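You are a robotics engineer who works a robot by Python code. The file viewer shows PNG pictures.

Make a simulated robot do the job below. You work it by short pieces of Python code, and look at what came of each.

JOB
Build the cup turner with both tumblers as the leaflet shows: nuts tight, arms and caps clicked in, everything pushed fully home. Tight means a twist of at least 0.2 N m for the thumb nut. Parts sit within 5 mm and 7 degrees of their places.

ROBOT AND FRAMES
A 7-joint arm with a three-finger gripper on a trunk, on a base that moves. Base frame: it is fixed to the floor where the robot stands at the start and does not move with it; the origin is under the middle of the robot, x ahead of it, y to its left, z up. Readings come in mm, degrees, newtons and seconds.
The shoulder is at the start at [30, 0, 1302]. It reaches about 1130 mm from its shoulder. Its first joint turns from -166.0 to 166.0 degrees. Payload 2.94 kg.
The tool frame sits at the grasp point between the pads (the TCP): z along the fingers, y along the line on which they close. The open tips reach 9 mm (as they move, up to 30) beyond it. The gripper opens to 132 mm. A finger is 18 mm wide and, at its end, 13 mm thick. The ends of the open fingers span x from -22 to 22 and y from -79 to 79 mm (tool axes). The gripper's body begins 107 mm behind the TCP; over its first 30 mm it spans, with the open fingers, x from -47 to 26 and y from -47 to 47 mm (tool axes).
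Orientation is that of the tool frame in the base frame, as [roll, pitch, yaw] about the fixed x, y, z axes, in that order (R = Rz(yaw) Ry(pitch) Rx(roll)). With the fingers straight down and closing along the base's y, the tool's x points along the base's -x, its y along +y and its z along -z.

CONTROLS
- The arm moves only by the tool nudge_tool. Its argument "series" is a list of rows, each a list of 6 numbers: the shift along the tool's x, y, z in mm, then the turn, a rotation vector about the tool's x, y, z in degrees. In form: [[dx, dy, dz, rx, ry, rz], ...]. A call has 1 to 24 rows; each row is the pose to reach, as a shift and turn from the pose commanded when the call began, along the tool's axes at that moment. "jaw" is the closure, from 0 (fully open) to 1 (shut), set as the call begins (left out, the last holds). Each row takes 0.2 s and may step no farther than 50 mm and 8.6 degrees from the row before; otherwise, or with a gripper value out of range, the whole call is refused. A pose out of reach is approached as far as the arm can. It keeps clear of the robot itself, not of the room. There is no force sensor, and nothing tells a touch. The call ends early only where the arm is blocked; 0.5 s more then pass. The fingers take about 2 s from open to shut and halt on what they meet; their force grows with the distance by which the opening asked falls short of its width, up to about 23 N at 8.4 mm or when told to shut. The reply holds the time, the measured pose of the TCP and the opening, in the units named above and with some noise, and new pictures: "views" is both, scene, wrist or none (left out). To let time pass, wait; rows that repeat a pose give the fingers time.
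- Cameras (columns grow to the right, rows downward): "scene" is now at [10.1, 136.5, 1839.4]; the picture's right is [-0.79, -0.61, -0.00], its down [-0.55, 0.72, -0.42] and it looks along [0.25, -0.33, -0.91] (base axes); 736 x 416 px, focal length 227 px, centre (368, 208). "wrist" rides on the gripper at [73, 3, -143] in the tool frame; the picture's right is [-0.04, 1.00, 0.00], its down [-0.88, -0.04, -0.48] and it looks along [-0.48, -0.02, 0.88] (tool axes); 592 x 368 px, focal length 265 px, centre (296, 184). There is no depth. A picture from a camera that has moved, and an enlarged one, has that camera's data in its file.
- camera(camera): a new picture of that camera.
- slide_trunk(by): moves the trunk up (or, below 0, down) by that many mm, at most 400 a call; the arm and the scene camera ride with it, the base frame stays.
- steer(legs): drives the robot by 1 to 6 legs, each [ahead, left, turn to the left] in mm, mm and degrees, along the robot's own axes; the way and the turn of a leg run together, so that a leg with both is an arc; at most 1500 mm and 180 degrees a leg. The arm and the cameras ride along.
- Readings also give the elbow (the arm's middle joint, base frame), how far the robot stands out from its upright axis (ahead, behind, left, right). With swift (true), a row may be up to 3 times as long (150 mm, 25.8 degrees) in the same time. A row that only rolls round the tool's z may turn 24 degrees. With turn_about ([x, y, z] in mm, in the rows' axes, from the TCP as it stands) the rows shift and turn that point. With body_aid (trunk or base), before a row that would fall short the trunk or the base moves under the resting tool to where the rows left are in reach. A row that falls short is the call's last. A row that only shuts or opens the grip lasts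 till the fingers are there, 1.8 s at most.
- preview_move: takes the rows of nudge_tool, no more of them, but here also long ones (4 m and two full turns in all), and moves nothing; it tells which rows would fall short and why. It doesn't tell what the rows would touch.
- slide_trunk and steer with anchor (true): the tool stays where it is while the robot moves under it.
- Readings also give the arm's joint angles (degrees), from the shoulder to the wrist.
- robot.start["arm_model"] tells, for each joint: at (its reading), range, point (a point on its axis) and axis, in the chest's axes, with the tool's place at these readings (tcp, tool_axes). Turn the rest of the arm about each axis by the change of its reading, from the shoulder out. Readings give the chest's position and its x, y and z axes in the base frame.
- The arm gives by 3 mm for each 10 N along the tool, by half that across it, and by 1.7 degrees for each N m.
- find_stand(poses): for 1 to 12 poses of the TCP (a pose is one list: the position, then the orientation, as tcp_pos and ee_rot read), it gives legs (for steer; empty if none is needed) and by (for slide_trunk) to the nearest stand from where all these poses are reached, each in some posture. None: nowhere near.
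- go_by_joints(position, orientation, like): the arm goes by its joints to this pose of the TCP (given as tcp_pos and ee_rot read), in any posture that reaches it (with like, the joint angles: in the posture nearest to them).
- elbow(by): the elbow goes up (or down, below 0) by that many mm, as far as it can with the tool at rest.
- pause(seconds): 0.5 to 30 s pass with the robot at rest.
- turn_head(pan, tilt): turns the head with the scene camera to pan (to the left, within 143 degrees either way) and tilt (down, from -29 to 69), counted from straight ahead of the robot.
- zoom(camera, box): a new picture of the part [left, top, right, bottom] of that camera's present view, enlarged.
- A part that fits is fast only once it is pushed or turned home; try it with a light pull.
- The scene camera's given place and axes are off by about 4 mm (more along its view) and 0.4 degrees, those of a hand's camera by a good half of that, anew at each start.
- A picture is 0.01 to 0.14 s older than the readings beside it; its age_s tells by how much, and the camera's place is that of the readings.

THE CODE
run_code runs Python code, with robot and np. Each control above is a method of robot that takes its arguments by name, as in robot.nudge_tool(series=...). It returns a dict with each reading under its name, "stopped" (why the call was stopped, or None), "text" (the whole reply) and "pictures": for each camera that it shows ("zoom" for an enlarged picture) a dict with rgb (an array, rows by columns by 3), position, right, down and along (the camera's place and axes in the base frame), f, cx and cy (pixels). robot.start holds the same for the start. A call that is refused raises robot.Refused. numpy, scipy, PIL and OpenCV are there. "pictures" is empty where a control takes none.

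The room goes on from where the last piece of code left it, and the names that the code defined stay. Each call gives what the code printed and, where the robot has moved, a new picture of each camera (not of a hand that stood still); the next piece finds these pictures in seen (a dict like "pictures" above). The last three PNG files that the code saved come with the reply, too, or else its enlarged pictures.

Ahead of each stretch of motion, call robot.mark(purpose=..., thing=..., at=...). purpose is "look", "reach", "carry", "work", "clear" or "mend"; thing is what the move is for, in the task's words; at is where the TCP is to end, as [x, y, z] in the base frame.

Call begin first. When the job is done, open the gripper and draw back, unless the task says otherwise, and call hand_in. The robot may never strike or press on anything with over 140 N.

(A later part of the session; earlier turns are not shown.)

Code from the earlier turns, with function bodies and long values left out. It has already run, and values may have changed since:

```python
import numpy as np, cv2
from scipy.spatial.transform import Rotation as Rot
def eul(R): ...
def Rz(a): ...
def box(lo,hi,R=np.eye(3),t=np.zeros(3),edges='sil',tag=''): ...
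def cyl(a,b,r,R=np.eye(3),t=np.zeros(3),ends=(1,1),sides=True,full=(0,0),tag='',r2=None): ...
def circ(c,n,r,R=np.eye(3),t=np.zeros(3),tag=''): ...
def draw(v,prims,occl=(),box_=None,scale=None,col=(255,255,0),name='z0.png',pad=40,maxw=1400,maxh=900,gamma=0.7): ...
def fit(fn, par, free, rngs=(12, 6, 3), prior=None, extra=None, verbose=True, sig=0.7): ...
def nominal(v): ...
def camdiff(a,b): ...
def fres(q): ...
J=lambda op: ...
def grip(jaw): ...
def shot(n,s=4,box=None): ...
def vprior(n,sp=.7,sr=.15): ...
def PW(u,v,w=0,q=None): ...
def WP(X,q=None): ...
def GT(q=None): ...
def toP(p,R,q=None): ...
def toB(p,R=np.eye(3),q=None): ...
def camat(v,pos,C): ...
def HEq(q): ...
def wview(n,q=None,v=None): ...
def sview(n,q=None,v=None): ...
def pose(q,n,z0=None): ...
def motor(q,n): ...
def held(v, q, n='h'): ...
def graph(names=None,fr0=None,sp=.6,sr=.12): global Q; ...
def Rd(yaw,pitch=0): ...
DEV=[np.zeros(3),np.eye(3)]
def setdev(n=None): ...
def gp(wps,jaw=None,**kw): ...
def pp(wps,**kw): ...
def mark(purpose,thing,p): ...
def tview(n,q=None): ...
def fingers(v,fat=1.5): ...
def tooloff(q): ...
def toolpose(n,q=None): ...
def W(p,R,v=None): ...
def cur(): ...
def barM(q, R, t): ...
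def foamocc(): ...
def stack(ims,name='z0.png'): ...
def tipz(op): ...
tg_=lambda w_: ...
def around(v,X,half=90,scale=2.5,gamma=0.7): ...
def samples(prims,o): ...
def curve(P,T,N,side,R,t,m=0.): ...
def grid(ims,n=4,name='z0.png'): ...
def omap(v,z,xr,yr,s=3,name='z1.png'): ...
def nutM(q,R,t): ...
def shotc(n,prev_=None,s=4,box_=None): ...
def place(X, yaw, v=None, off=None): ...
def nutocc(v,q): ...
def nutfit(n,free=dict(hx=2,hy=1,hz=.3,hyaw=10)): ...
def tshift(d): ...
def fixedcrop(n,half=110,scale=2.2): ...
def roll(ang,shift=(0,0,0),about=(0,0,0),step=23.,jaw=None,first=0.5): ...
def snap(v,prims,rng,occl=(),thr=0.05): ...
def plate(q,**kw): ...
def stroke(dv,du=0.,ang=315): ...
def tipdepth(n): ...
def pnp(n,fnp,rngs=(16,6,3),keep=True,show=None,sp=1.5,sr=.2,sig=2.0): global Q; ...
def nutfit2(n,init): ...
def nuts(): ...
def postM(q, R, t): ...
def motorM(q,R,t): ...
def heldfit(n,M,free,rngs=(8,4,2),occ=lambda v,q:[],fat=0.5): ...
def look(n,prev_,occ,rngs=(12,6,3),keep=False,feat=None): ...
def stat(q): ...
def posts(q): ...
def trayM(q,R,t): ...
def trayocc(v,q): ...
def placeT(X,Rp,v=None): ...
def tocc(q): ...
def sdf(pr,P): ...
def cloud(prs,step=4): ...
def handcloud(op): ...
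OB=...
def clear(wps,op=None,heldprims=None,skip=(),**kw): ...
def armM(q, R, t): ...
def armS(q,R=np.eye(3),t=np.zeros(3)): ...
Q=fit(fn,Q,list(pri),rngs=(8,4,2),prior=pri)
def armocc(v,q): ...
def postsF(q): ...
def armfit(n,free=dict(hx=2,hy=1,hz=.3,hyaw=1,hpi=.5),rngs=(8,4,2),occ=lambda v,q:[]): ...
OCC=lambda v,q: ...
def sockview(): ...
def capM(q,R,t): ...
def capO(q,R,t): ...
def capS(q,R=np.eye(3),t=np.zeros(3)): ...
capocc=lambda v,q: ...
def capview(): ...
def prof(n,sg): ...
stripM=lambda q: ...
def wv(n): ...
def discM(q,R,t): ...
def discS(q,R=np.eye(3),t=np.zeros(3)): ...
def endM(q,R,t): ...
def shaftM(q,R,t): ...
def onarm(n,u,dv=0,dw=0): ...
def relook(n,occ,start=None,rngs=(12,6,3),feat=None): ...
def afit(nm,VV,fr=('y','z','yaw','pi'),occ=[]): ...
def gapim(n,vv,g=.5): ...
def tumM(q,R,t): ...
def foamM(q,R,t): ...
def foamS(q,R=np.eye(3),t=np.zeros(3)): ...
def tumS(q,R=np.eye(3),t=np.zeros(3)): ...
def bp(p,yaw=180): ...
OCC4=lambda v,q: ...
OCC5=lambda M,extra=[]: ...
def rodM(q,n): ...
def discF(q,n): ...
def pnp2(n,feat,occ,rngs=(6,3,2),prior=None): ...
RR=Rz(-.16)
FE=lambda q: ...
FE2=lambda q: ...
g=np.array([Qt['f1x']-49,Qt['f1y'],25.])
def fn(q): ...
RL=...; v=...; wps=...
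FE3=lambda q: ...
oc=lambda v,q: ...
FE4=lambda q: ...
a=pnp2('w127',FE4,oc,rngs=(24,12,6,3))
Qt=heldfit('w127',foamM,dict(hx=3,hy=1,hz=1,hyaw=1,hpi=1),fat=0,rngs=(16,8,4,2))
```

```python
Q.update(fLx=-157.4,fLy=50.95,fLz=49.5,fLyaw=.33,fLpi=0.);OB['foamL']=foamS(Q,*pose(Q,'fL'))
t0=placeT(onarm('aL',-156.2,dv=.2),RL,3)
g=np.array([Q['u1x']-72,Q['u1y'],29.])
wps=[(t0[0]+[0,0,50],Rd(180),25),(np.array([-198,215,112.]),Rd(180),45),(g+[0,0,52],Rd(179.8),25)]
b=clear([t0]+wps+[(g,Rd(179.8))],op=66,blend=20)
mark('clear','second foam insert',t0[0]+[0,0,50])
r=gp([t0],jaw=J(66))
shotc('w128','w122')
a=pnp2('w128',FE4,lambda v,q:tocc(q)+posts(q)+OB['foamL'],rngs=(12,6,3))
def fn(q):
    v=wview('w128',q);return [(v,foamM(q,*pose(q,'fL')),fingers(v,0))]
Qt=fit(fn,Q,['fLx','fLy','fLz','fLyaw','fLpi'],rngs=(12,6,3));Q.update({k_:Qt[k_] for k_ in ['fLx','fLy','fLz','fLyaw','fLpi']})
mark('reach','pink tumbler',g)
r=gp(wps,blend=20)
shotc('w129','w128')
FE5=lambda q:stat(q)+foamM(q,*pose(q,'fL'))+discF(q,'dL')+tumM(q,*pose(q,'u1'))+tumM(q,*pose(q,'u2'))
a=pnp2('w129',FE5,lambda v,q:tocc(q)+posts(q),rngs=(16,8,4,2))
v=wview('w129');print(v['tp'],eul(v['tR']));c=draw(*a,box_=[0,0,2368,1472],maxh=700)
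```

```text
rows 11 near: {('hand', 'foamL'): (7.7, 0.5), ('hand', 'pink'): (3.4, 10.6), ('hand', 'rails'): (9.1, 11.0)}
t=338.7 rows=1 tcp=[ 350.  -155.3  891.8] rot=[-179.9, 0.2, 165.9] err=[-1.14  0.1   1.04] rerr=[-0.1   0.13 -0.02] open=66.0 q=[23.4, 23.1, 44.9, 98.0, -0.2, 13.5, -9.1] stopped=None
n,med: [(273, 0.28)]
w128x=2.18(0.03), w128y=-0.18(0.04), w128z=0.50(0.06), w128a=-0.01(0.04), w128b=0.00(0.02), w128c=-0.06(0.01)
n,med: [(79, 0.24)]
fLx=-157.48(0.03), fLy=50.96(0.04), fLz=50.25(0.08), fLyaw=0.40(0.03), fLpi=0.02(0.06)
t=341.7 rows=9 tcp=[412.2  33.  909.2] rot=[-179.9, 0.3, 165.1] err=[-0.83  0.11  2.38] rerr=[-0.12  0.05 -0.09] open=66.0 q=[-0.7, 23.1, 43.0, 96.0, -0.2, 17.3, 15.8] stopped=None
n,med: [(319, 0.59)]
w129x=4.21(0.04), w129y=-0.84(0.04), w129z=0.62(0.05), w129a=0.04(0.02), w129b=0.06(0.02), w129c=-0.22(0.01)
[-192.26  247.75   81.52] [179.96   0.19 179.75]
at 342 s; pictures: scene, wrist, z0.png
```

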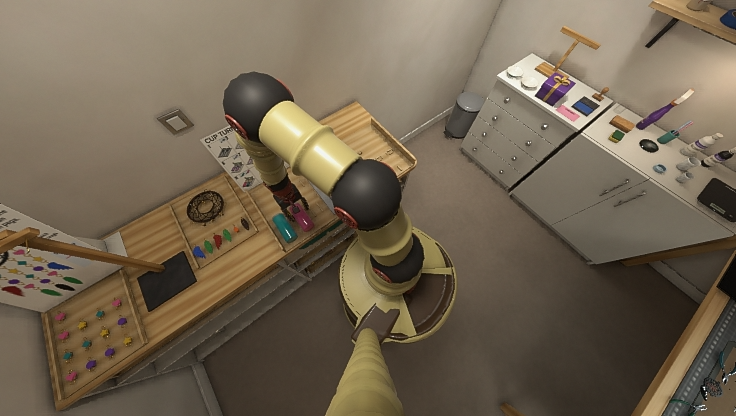

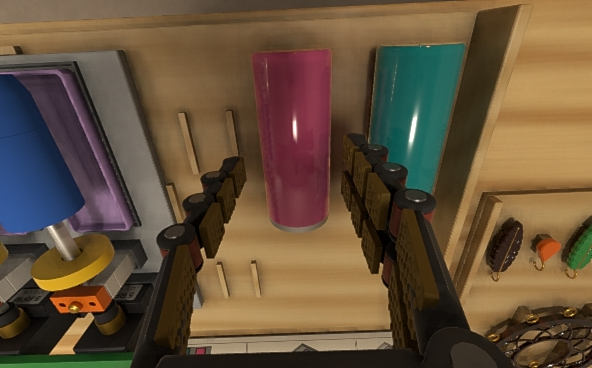

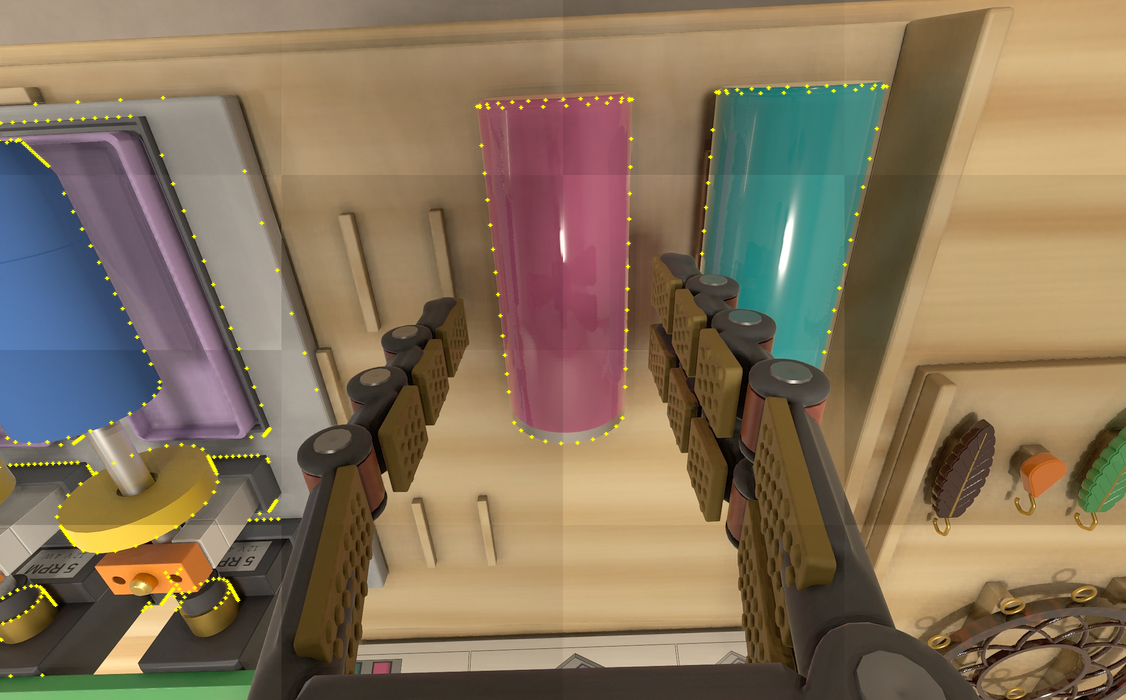

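```python
setdev('w129');DEV[0]=np.array([3.5,-.8,.4])
g=np.array([Q['u1x']-72,Q['u1y']+.3,29.])
r=gp([(g,Rd(179.8),14)])
shotc('w130','w129')
def tumM2(q,R,t):
    return [cyl([-137,0,0],[-6,0,0],q['uR'],R,t,ends=(0,0)),cyl([-6,0,0],[0,0,0],q['uR2'],R,t,ends=(0,1),sides=False),circ([-6,0,0],[1,0,0],q['uR']+.05,R,t)]
Q.update(uR=28.5,uR2=28.5)
def fn(q):
    v=wview('w130',q);return [(v,tumM2(q,*pose(q,'u1')),fingers(v,0))]
Qt=fit(fn,Q,['u1x','u1y','u1yaw','u1z'],rngs=(12,6,3));v=wview('w130');print(v['tp'])
c=draw(*fn(Qt)[0],box_=[800,0,1600,1250],maxh=900)
```

```text
t=343.1 rows=5 tcp=[412.   35.1 857.1] rot=[-179.9, 0.3, 165.1] err=[-0.87  0.69  2.58] rerr=[-0.13 -0.15 -0.14] open=66.0 q=[-0.9, 29.2, 44.9, 92.0, -0.3, 13.3, 16.2] stopped=None
n,med: [(44, 0.22)]
u1x=-123.13(0.16), u1y=249.19(0.05), u1yaw=-0.10(0.04), u1z=15.43(0.13)
[-192.86  249.15   29.22]
at 343 s; pictures: scene, wrist, z0.png
```

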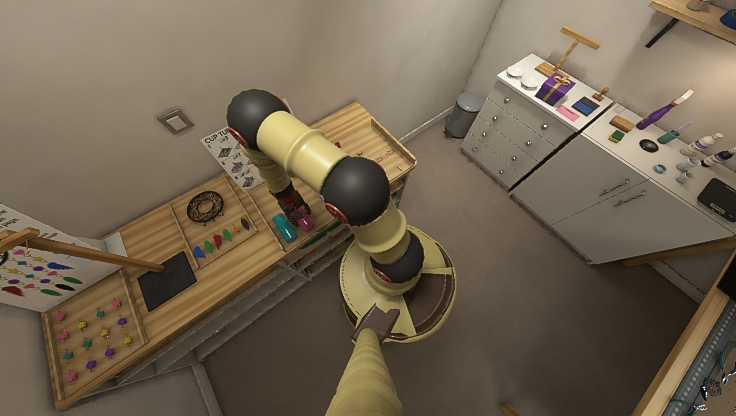

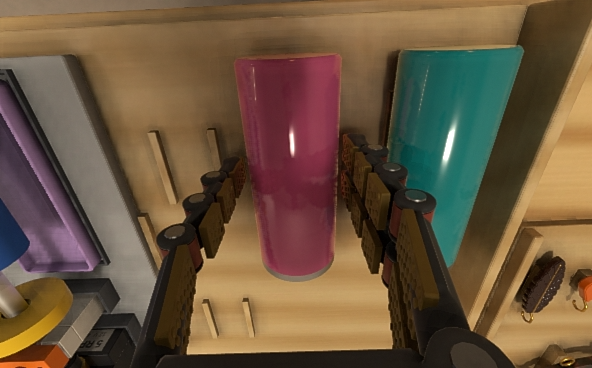

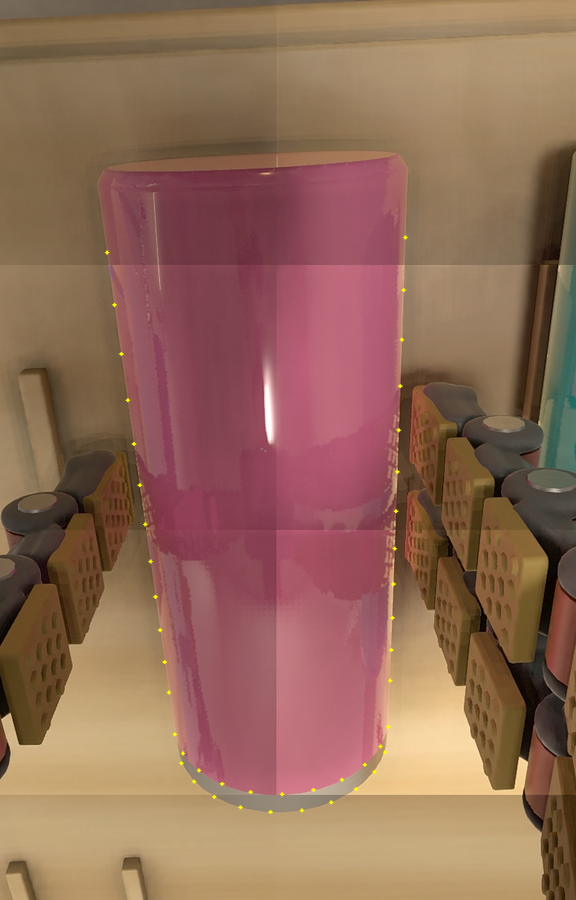

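```python
def tumM2(q,R,t):
    return [cyl([-137,0,0],[-6,0,0],q['uR'],R,t,ends=(0,0)),cyl([-6,0,0],[0,0,0],q['uR2'],R,t,ends=(0,1),sides=False),circ([-6,0,0],[1,0,0],q['uR']+.05,R,t),circ([-q['uE'],0,0],[1,0,0],q['ub'],R,t)]
Q.update(uE=140.,ub=26.3)
r=grip(1.0)
shotc('w131','w129')
Q.update(hx=-70,hy=0,hz=-13.9,hyaw=180,hro=0,hpi=0)
Qt=heldfit('w131',tumM2,dict(hx=2,hy=1,hz=1,hyaw=1,hpi=.3,ub=1,uE=1),fat=0)
Q.update({k_:Qt[k_] for k_ in ('hx','hy','hz','hyaw','hpi','ub','uE')})
OB.pop('pink',None)
p0=cur()[0]
wps=[(p0+[0,0,40],Rd(179.8),18),placeT([-274,150,58],Rz(0),42),placeT([-278,58,52],RL,36),placeT(onarm('aL',-266),RL,12)]
b=clear(wps,heldprims=tumS(Q),blend=25,skip=('floor','rails'));pp(wps,blend=25)
v=wview('w131');c=draw(v,tumM2(Qt,*held(v,Qt)),fingers(v,0),pad=100,maxh=800)
```

```text
t=344.5 rows=1 tcp=[412.2  35.5 857.3] rot=[-179.8, 0.2, 165.1] err=[-0.67  1.09  2.78] rerr=[-0.2  -0.03 -0.14] open=55.8 q=[-1.0, 29.3, 44.7, 91.9, -0.7, 13.6, 16.5] stopped=None
n,med: [(53, 0.25)]
hx=-70.07(0.22), hy=0.03(0.05), hz=-14.93(0.23), hyaw=180.03(0.03), hpi=0.21(0.14), ub=26.00(0.39), uE=138.93(0.19)
held at [-122.79  248.88   14.29] [-0.    0.21 -0.17] tool [-192.86  249.15   29.22]
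rows 12 near: {('part', 'foamL'): (11.6, 12.0)}
12 every row is in reach
at 345 s; pictures: scene, wrist, z0.png
```

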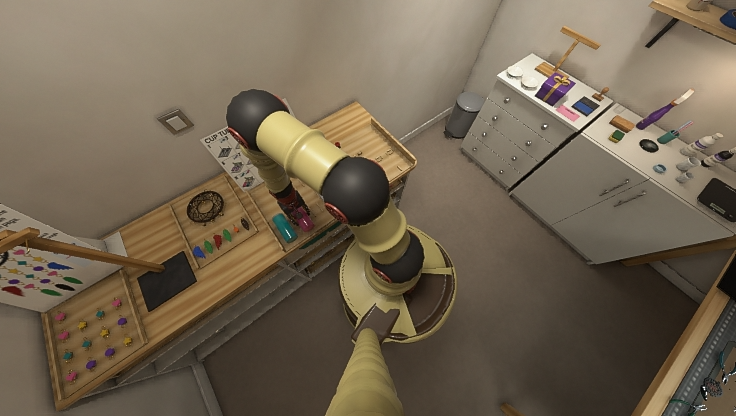

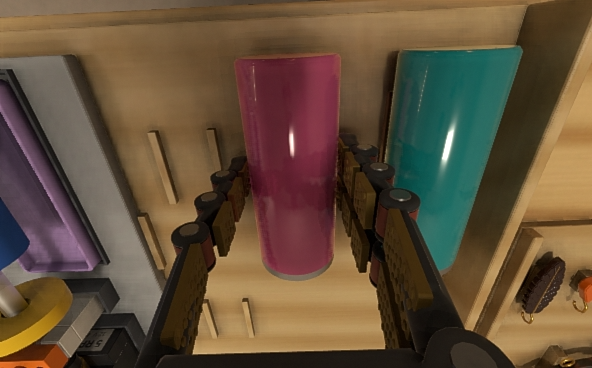

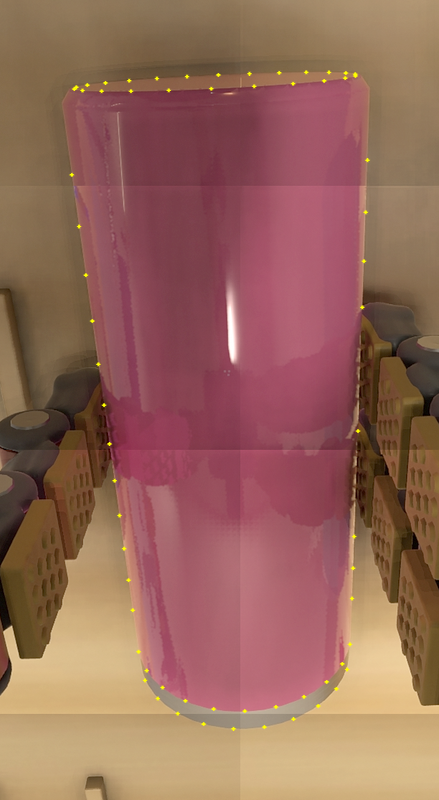

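```python
mark('carry','pink tumbler',placeT(onarm('aL',-121),RL)[0])
r=gp(wps,blend=25)
shotc('w132','w126')
FE6=lambda q:foamM(q,*pose(q,'fL'))+foamM(q,*pose(q,'fR'))+tumM(q,*pose(q,'u2'))
oc=lambda v,q:tocc(q)+posts(q)+tumS(q,*held(v,q))+OB['discL']+OB['discR']
a=pnp2('w132',FE6,oc,rngs=(16,8,4,2))
Qt=heldfit('w132',tumM2,dict(hx=2,hy=1,hz=1,hyaw=1,hpi=1),fat=0)
R,t=pose(Q,'fL');print(onarm('aL',-266),t+R@[-100,0,0])
v=wview('w132');c=draw(v,a[1]+tumM2(Qt,*held(v,Qt)),fingers(v,0)+tocc(Q),box_=[200,150,2368,1472],maxh=850)
```

```text
t=348.1 rows=12 tcp=[ 225.3 -120.8  891.5] rot=[180.0, 0.4, 165.7] err=[1.13 1.01 1.87] rerr=[-0.   -0.07 -0.01] open=55.8 q=[26.8, 16.4, 48.6, 115.3, -10.8, -0.9, -1.6] stopped=None
n,med: [(93, 0.35)]
w132x=2.86(0.07), w132y=1.62(0.07), w132z=0.12(0.10), w132a=0.12(0.02), w132b=0.02(0.05), w132c=-0.17(0.02)
n,med: [(65, 0.25)]
hx=-70.08(0.02), hy=0.02(0.04), hz=-14.89(0.06), hyaw=180.03(0.03), hpi=0.27(0.05)
held at [-266.62   52.82   49.5 ] [0.07 0.02 0.35] tool [-336.76   52.42   64.1 ]
[-266.     50.3    49.71] [-257.48   50.27   50.29]
at 348 s; pictures: scene, wrist, z0.png
```

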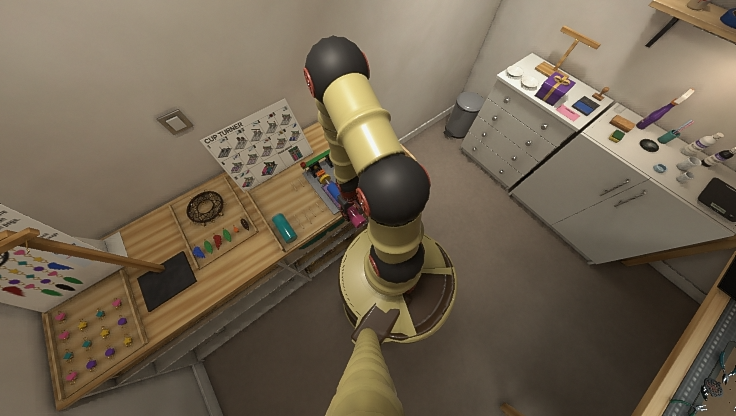

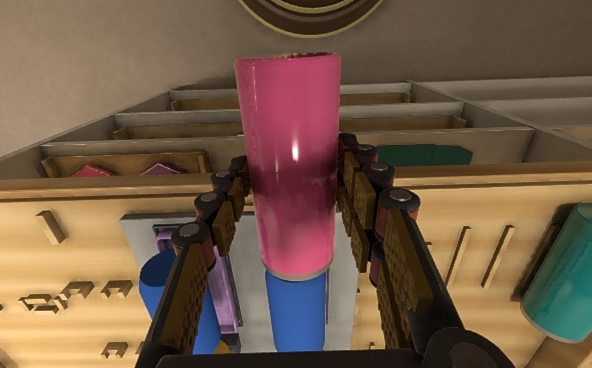

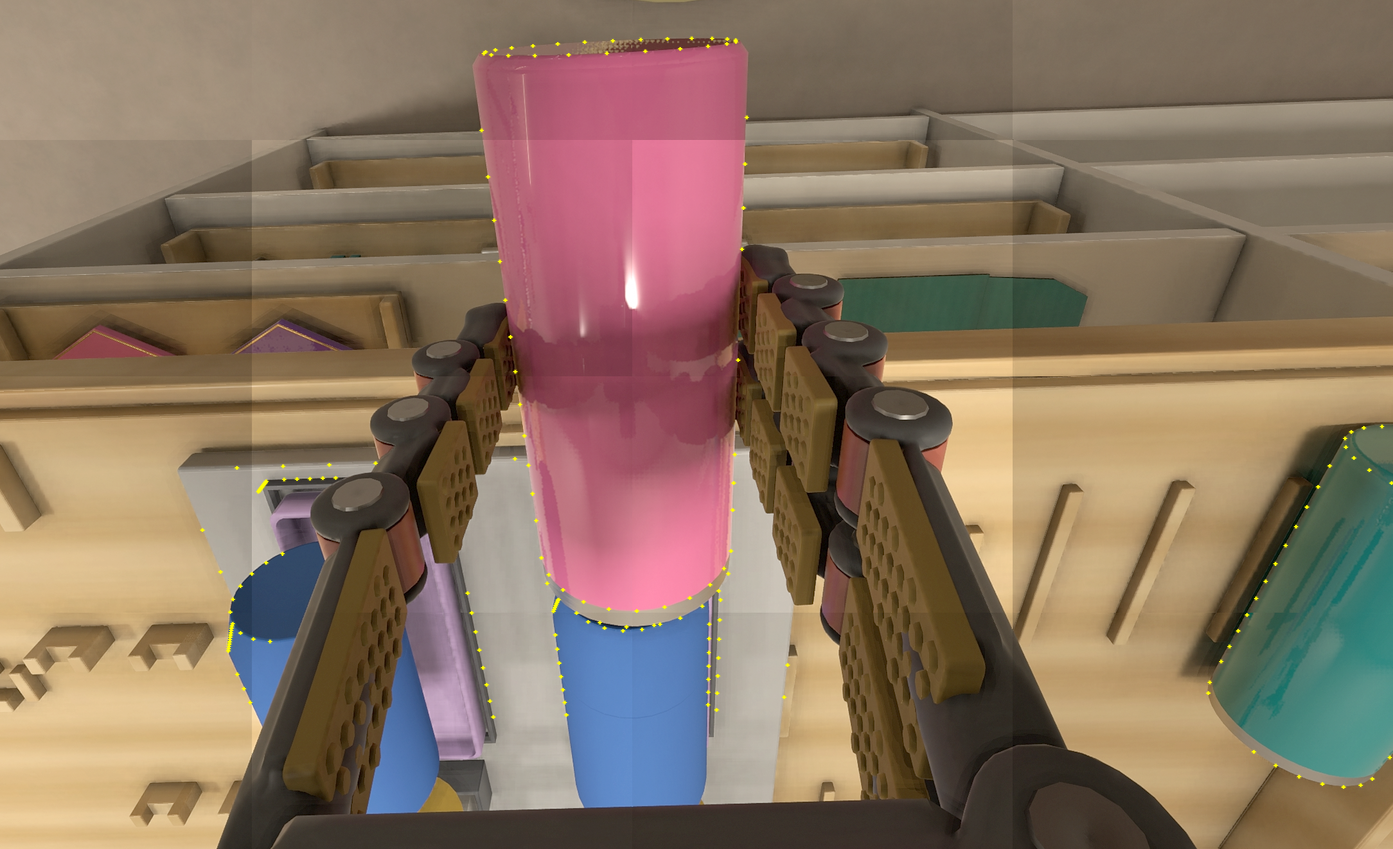

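```python
Q.update({k_:Qt[k_] for k_ in ('hx','hy','hz','hyaw','hpi')})
DEV[0]=np.array([2.7,.7,0.]);DEV[1]=Rot.from_rotvec(np.radians([0.1,.1,-.17])).as_matrix()
RL=Rz(.35)
r=gp([placeT(onarm('aL',-260,dw=.2),RL,3),placeT(onarm('aL',-244,dw=.2),RL,4),placeT(onarm('aL',-232,dw=.2),RL,6)],blend=1)
shotc('w133','w132');Q['w133y']=.3
a=pnp2('w133',lambda q:foamM(q,*pose(q,'fR'))+tumM(q,*pose(q,'u2')),lambda v,q:oc(v,q)+OB['foamL'],rngs=(16,8,4,2))
Qt=heldfit('w133',tumM2,dict(hx=2,hy=1,hz=1,hyaw=1,hpi=1),fat=0)
v=wview('w133');c=draw(v,a[1]+foamM(Q,*pose(Q,'fL'))+tumM2(Qt,*held(v,Qt)),fingers(v,0)+tocc(Q),box_=[200,150,2368,1472],maxh=850)
```

```text
t=350.7 rows=10 tcp=[ 257.  -131.6  891.4] rot=[180.0, 0.4, 165.6] err=[-0.44  0.41  1.27] rerr=[ 0.08  0.02 -0.11] open=55.8 q=[26.0, 26.7, 34.1, 119.4, -11.5, -0.8, -0.1] stopped=None
n,med: [(104, 0.41)]
w133x=1.81(0.08), w133y=1.14(0.16), w133z=1.20(0.10), w133a=-0.06(0.03), w133b=-0.03(0.05), w133c=-0.37(0.03)
n,med: [(65, 0.25)]
hx=-70.07(0.02), hy=0.04(0.04), hz=-14.92(0.06), hyaw=180.01(0.03), hpi=0.28(0.05)
held at [-232.87   50.65   51.21] [-0.16 -0.11  0.14] tool [-303.04   50.57   65.64]
at 351 s; pictures: scene, wrist, z0.png
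```

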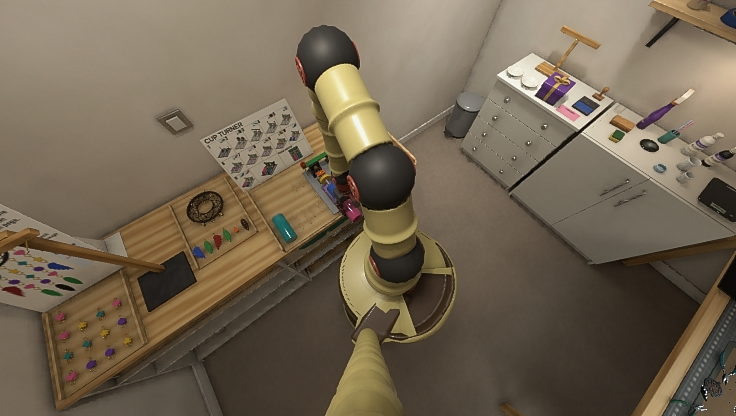

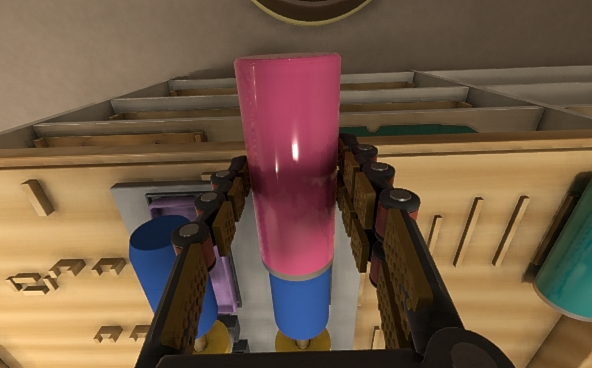

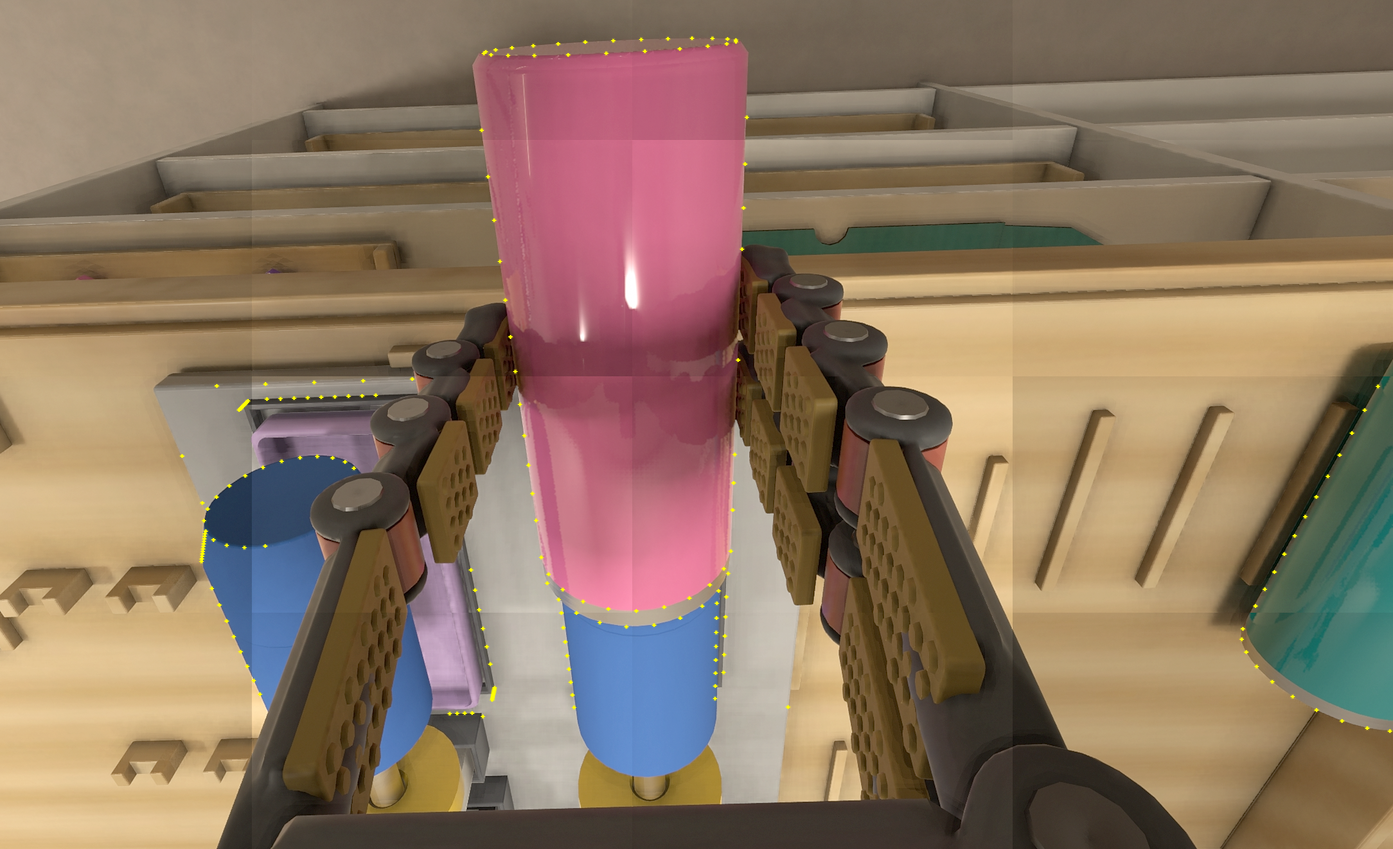

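```python
DEV[0]=np.array([2.2,.4,.6]);DEV[1]=Rot.from_rotvec(np.radians([0.05,.1,-.22])).as_matrix()
r=gp([placeT(onarm('aL',-133,dw=.2),RL,12)])
shotc('w134','w128')
FE7=lambda q:stat(q)+foamM(q,*pose(q,'fR'))+discF(q,'dL')+discF(q,'dR')
oc=lambda v,q:tocc(q)+posts(q)+tumS(q,*held(v,q))
a=pnp2('w134',FE7,oc,rngs=(20,10,5,2))
Qt=heldfit('w134',tumM2,dict(hx=2,hy=1,hz=1,hyaw=1,hpi=1),fat=0,rngs=(16,8,4,2))
v=wview('w134');c=draw(v,a[1]+tumM2(Qt,*held(v,Qt)),fingers(v,0)+tocc(Q),box_=[200,150,2000,1472],maxh=850)
```

```text
t=353.2 rows=10 tcp=[ 354.3 -155.3  891.4] rot=[-179.9, 0.3, 165.5] err=[0.42 1.23 1.84] rerr=[-0.04  0.15 -0.26] open=55.8 q=[23.4, 41.2, 13.8, 116.8, 1.0, 7.7, -10.1] stopped=None
n,med: [(188, 0.3)]
w134x=2.69(0.04), w134y=-0.14(0.04), w134z=0.58(0.07), w134a=0.14(0.04), w134b=0.10(0.02), w134c=-0.19(0.01)
n,med: [(64, 0.25)]
hx=-70.06(0.02), hy=0.03(0.05), hz=-14.84(0.06), hyaw=180.03(0.03), hpi=0.21(0.05)
held at [-132.54   50.61   49.81] [ 0.09 -0.06  0.38] tool [-202.66   50.19   64.33]
at 353 s; pictures: scene, wrist, z0.png
```

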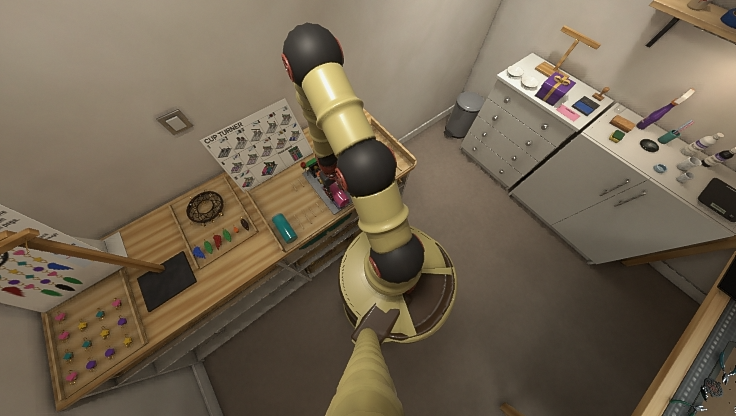

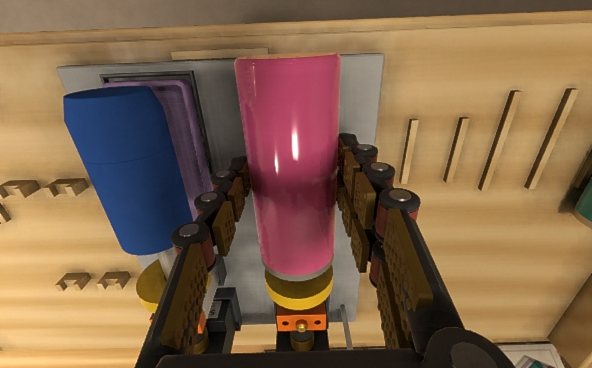

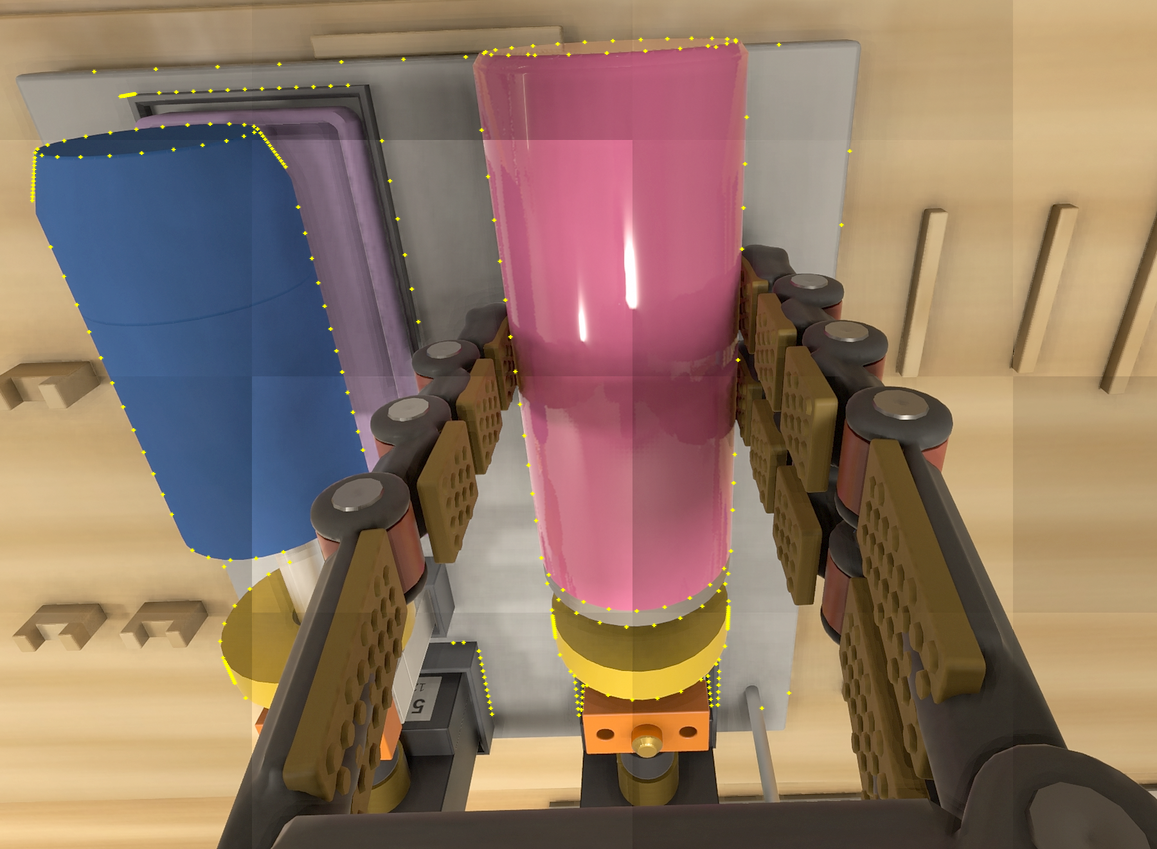

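```python
DEV[0]=np.array([2.7,.1,.6])
mark('work','pink tumbler (push home)',placeT(onarm('aL',-121),RL)[0])
r=gp([placeT(onarm('aL',-117.7,dw=.2),RL,3.5)])
shotc('w135','w134');Q['w135x']-=3.3
a=pnp2('w135',FE7,oc,rngs=(20,10,5,2))
Qt=heldfit('w135',tumM2,dict(hx=2,hy=1,hz=1,hyaw=1,hpi=1),fat=0,rngs=(16,8,4,2))
v=wview('w135');c=draw(v,a[1]+tumM2(Qt,*held(v,Qt)),fingers(v,0)+tocc(Q),box_=[200,150,2000,1472],maxh=850)
```

```text
t=354.4 rows=6 tcp=[ 364.4 -157.9  892.5] rot=[180.0, 0.2, 165.6] err=[-3.89  2.03  2.94] rerr=[ 0.08  0.22 -0.16] open=55.8 q=[23.3, 42.0, 13.3, 115.2, 0.9, 9.3, -9.8] stopped=None
n,med: [(253, 0.41)]
w135x=-1.90(0.03), w135y=-0.63(0.04), w135z=0.69(0.07), w135a=0.22(0.04), w135b=0.21(0.02), w135c=-0.22(0.01)
n,med: [(65, 0.23)]
hx=-70.05(0.02), hy=-0.00(0.04), hz=-14.84(0.05), hyaw=180.04(0.03), hpi=0.23(0.05)
held at [-122.36   50.54   49.78] [0.17 0.07 0.37] tool [-192.45   50.09   64.43]
at 354 s; pictures: scene, wrist, z0.png
```

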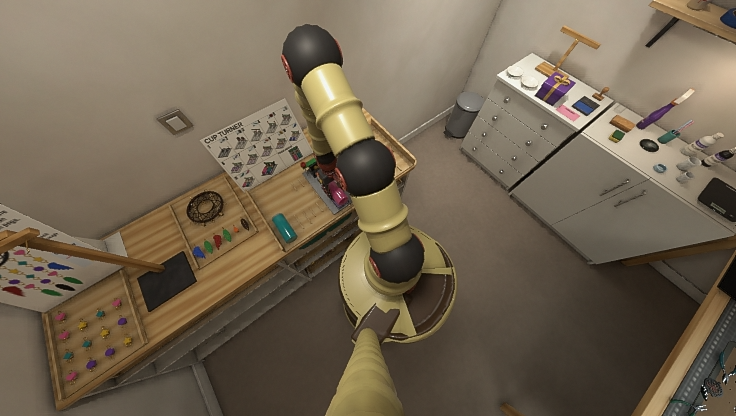

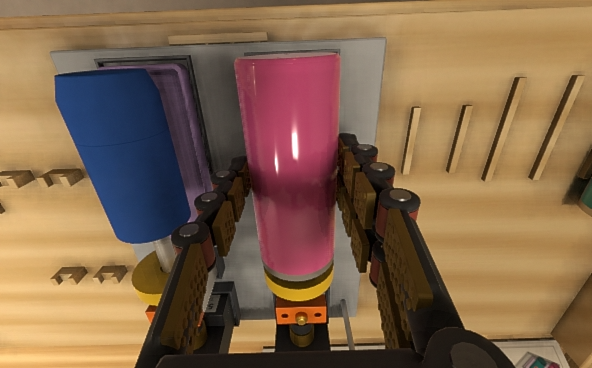

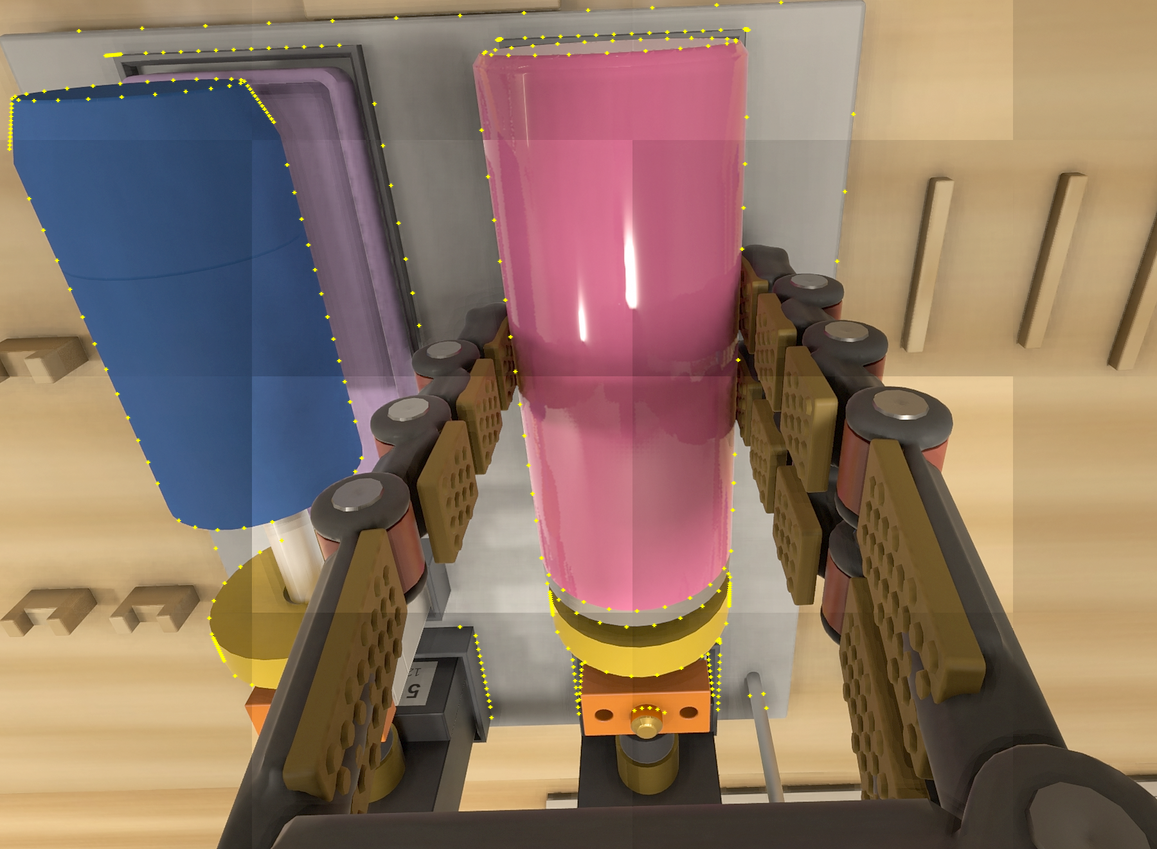

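```python
Q.update(uLx=-122.3,uLy=50.9,uLz=49.5,uLyaw=.35,uLpi=0.);OB['tumL']=tumS(Q,*pose(Q,'uL'))
t0=placeT(onarm('aL',-121.0,dw=.2),RL,3.5)
mark('clear','pink tumbler',t0[0]+[0,0,52])
r=gp([t0],jaw=J(65))
shotc('w136','w134')
a=pnp2('w136',FE7,lambda v,q:tocc(q)+posts(q)+OB['tumL'],rngs=(12,6,3))
def fn(q):
    v=wview('w136',q);return [(v,tumM2(q,*pose(q,'uL')),fingers(v,0))]
Qt=fit(fn,Q,['uLx','uLy','uLz','uLyaw','uLpi'],rngs=(12,6,3));Q.update({k_:Qt[k_] for k_ in ['uLx','uLy','uLz','uLyaw','uLpi']})
g=np.array([Q['u2x']-72,Q['u2y']-.3,29.5])
wps=[(t0[0]+[0,0,54],Rd(180),25),(np.array([-195,300,114.]),Rd(180),45),(g+[0,0,52],Rd(179.8),25)]
b=clear(wps+[(g,Rd(179.8))],op=65,blend=20);print(OB['wallL']);pp(wps+[(g,Rd(179.8))],blend=20)
c=draw(*fn(Qt)[0],pad=150,maxh=600)
```

```text
t=355.5 rows=1 tcp=[ 364.4 -159.6  890.4] rot=[-179.9, 0.4, 165.8] err=[-0.69 -0.49  0.84] rerr=[-0.07  0.05  0.04] open=65.3 q=[23.2, 41.8, 13.4, 115.4, -0.7, 8.7, -8.2] stopped=None
n,med: [(284, 0.37)]
w136x=2.81(0.03), w136y=-0.95(0.04), w136z=0.13(0.06), w136a=-0.09(0.04), w136b=-0.06(0.02), w136c=-0.18(0.01)
n,med: [(68, 0.2)]
uLx=-122.47(0.02), uLy=50.86(0.04), uLz=49.86(0.05), uLyaw=0.41(0.03), uLpi=0.05(0.05)
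rows 12 near: {('hand', 'foamL'): (7.1, 0.3), ('hand', 'tumL'): (3.8, 0.3), ('hand', 'teal'): (3.4, 11.6), ('hand', 'wallL'): (4.1, 12.0), ('hand', 'rails'): (9.0, 12.0)}
[{'k': 'box', 'lo': array([-283.,  391.,  -14.]), 'hi': array([ 97., 400.,  28.]), 'R': array([[1., 0., 0.],
       [0., 1., 0.],
       [0., 0., 1.]]), 't': array([0., 0., 0.]), 'edges': 'sil', 'tag': ''}]
12 every row is in reach
at 355 s; pictures: scene, wrist, z0.png
```

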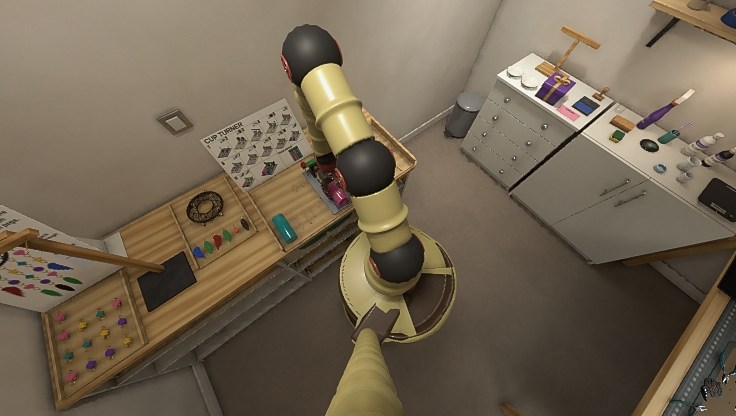

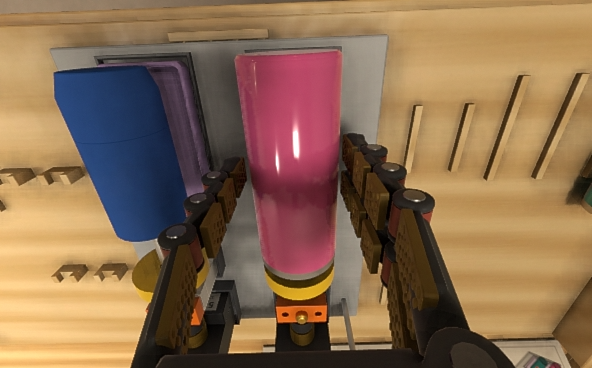

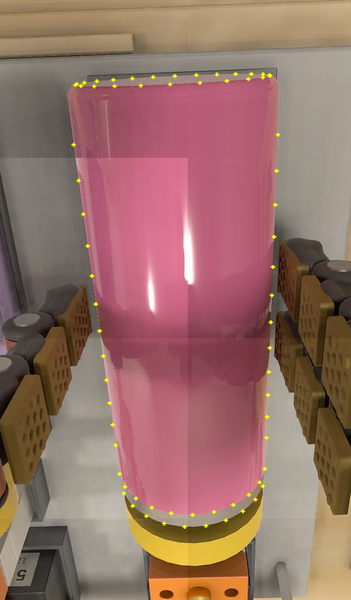

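```python
DEV[0]=np.array([3.2,-.7,.4])
mark('reach','teal tumbler',g)
r=gp(wps,blend=20)
shotc('w137','w129')
a=pnp2('w137',lambda q:tumM(q,*pose(q,'u2'))+OB['wallL'][:0],lambda v,q:tocc(q)+posts(q)+OB['tumL'],rngs=(16,8,4,2))
v=wview('w137');print(v['tp'],eul(v['tR']));c=draw(v,a[1]+OB['wallL'],a[2],box_=[0,0,2368,1472],maxh=800)
```

```text
t=358.7 rows=11 tcp=[435.3 121.6 909.7] rot=[180.0, 0.0, 165.2] err=[-0.33  0.64  2.63] rerr=[ 0.06  0.16 -0.04] open=65.3 q=[-10.5, 41.2, 13.4, 109.3, 0.1, 15.7, 25.2] stopped=None
n,med: [(159, 0.28)]
w137x=4.96(0.06), w137y=-0.68(0.05), w137z=0.05(0.11), w137a=0.06(0.03), w137b=0.06(0.03), w137c=-0.17(0.01)
[-192.13  338.83   81.15] [179.99   0.04 179.85]
at 359 s; pictures: scene, wrist, z0.png
```

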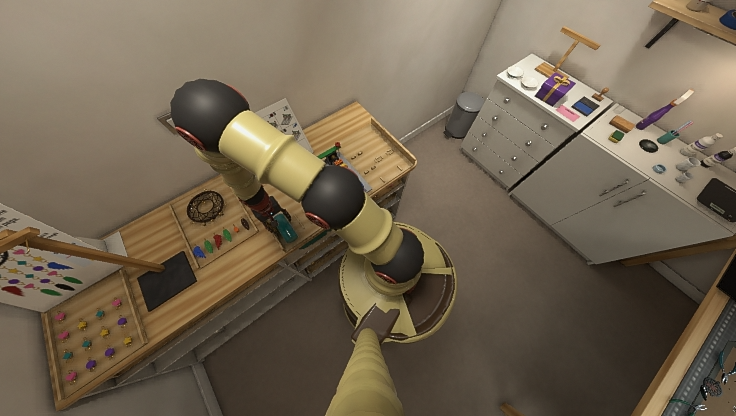

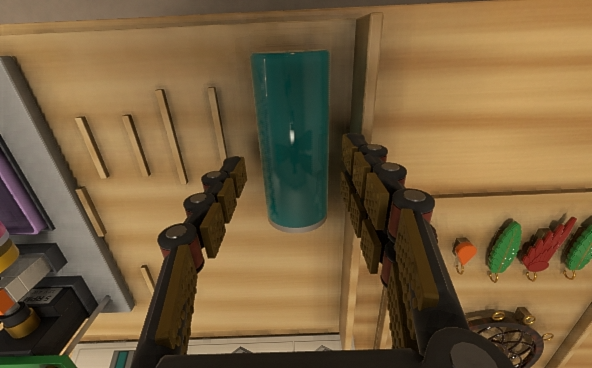

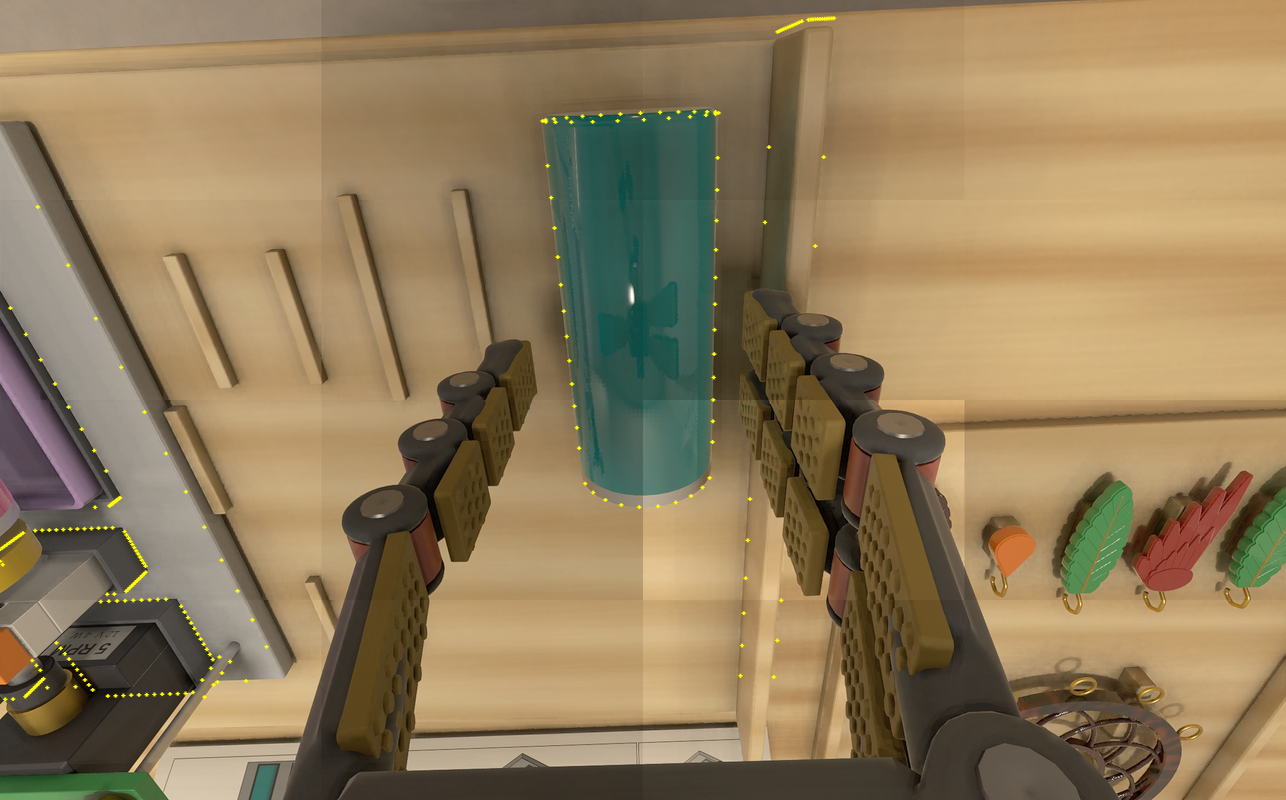

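```python
OB['wallL']=[box([-283,390,-14],[97,400,28])]
def fn(q):
    v=wview('w137',q);return [(v,tumM2(q,*pose(q,'u2')),fingers(v,0))]
Qt=fit(fn,Q,['u2x','u2y','u2yaw'],rngs=(8,4,2))
setdev('w137');DEV[0]=np.array([4.6,-.5,.3])
g=np.array([Qt['u2x']-71,Qt['u2y']-.2,29.5])
b=clear([(g,Rd(179.85),12)],op=65.3)
r=gp([(g,Rd(179.85),12)])
shotc('w138','w137')
def fn(q):
    v=wview('w138',q);return [(v,tumM2(q,*pose(q,'u2')),fingers(v,0))]
Qt=fit(fn,Qt|{k_:Q[k_] for k_ in Q if k_.startswith('w138')},['u2x','u2y','u2yaw','u2z'],rngs=(12,6,3));v=wview('w138');print(v['tp'])
c=draw(*fn(Qt)[0],box_=[700,0,1800,1250],maxh=700)
```

```text
n,med: [(55, 0.49)]
u2x=-121.84(0.04), u2y=339.19(0.07), u2yaw=0.08(0.05)
rows 6 near: {('hand', 'wallL'): (3.4, 6.0), ('hand', 'teal'): (3.7, 6.0), ('hand', 'rails'): (9.4, 6.0)}
t=360.4 rows=6 tcp=[434.9 120.7 856.2] rot=[180.0, 0.0, 165.2] err=[-0.45 -0.34  1.03] rerr=[ 0.06  0.12 -0.04] open=65.3 q=[-10.5, 46.8, 15.5, 105.7, 0.1, 11.8, 25.2] stopped=None
n,med: [(67, 0.37)]
u2x=-121.96(0.02), u2y=339.48(0.05), u2yaw=-0.13(0.03), u2z=15.86(0.05)
[-192.49  338.81   29.25]
at 360 s; pictures: scene, wrist, z0.png
```

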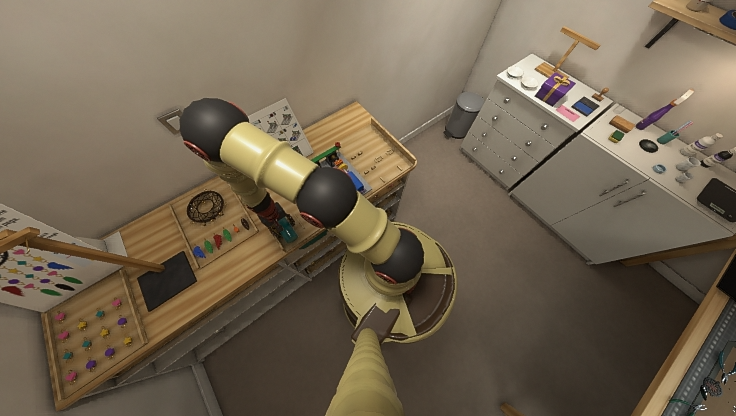

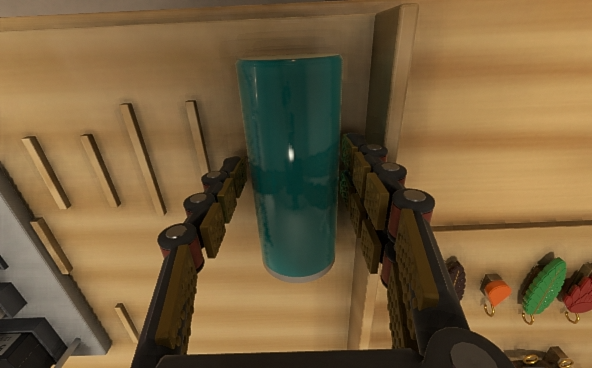

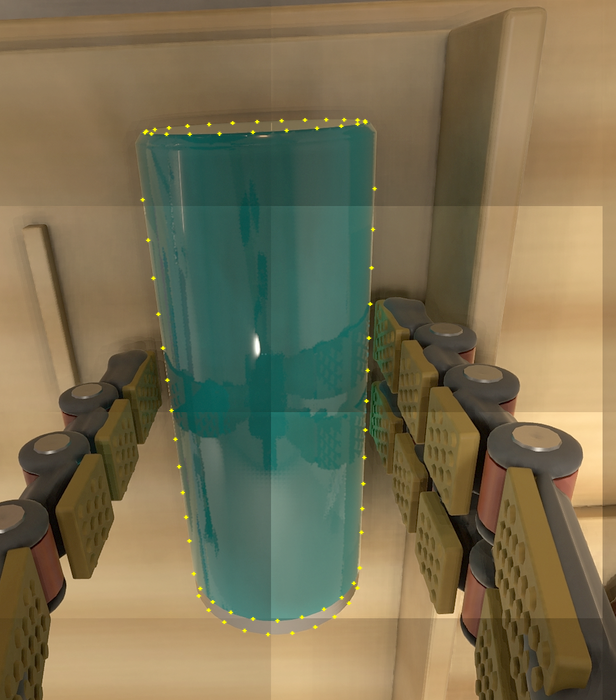

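```python
r=grip(1.0)
shotc('w139','w137')
Q.update(hx=-70.5,hy=0,hz=-13.5,hyaw=180,hro=0,hpi=0.2)
Qt=heldfit('w139',tumM2,dict(hx=2,hy=1,hz=1,hyaw=1,hpi=.5),fat=0)
Q.update({k_:Qt[k_] for k_ in ('hx','hy','hz','hyaw','hpi')})
OB.pop('teal',None)
p0=cur()[0]
DEVn=np.array([2.7,.6,.2])
wps=[(p0+[0,0,48],Rd(179.85),18),placeT([-280,150,72],Rz(0),45),placeT([-282,-44,54],RR,40),placeT(onarm('aR',-266),RR,12)]
b=clear(wps,heldprims=tumS(Q),blend=25,skip=('floor','rails'));pp(wps,blend=25)
v=wview('w139');c=draw(v,tumM2(Qt,*held(v,Qt)),fingers(v,0),pad=100,maxh=600)
```

```text
t=361.8 rows=1 tcp=[434.8 121.  856.7] rot=[-179.9, -0.1, 165.2] err=[-0.55 -0.04  1.53] rerr=[-0.01  0.24 -0.04] open=55.7 q=[-10.6, 46.7, 15.4, 105.7, 0.0, 12.0, 25.4] stopped=None
n,med: [(64, 0.31)]
hx=-70.15(0.02), hy=0.00(0.05), hz=-14.28(0.05), hyaw=180.02(0.03), hpi=0.01(0.05)
held at [-122.34  338.62   14.97] [ 0.    0.01 -0.13] tool [-192.49  338.81   29.25]
rows 16 near: {('hand', 'wallL'): (8.8, 0.5)}
16 every row is in reach
at 362 s; pictures: scene, wrist, z0.png
```

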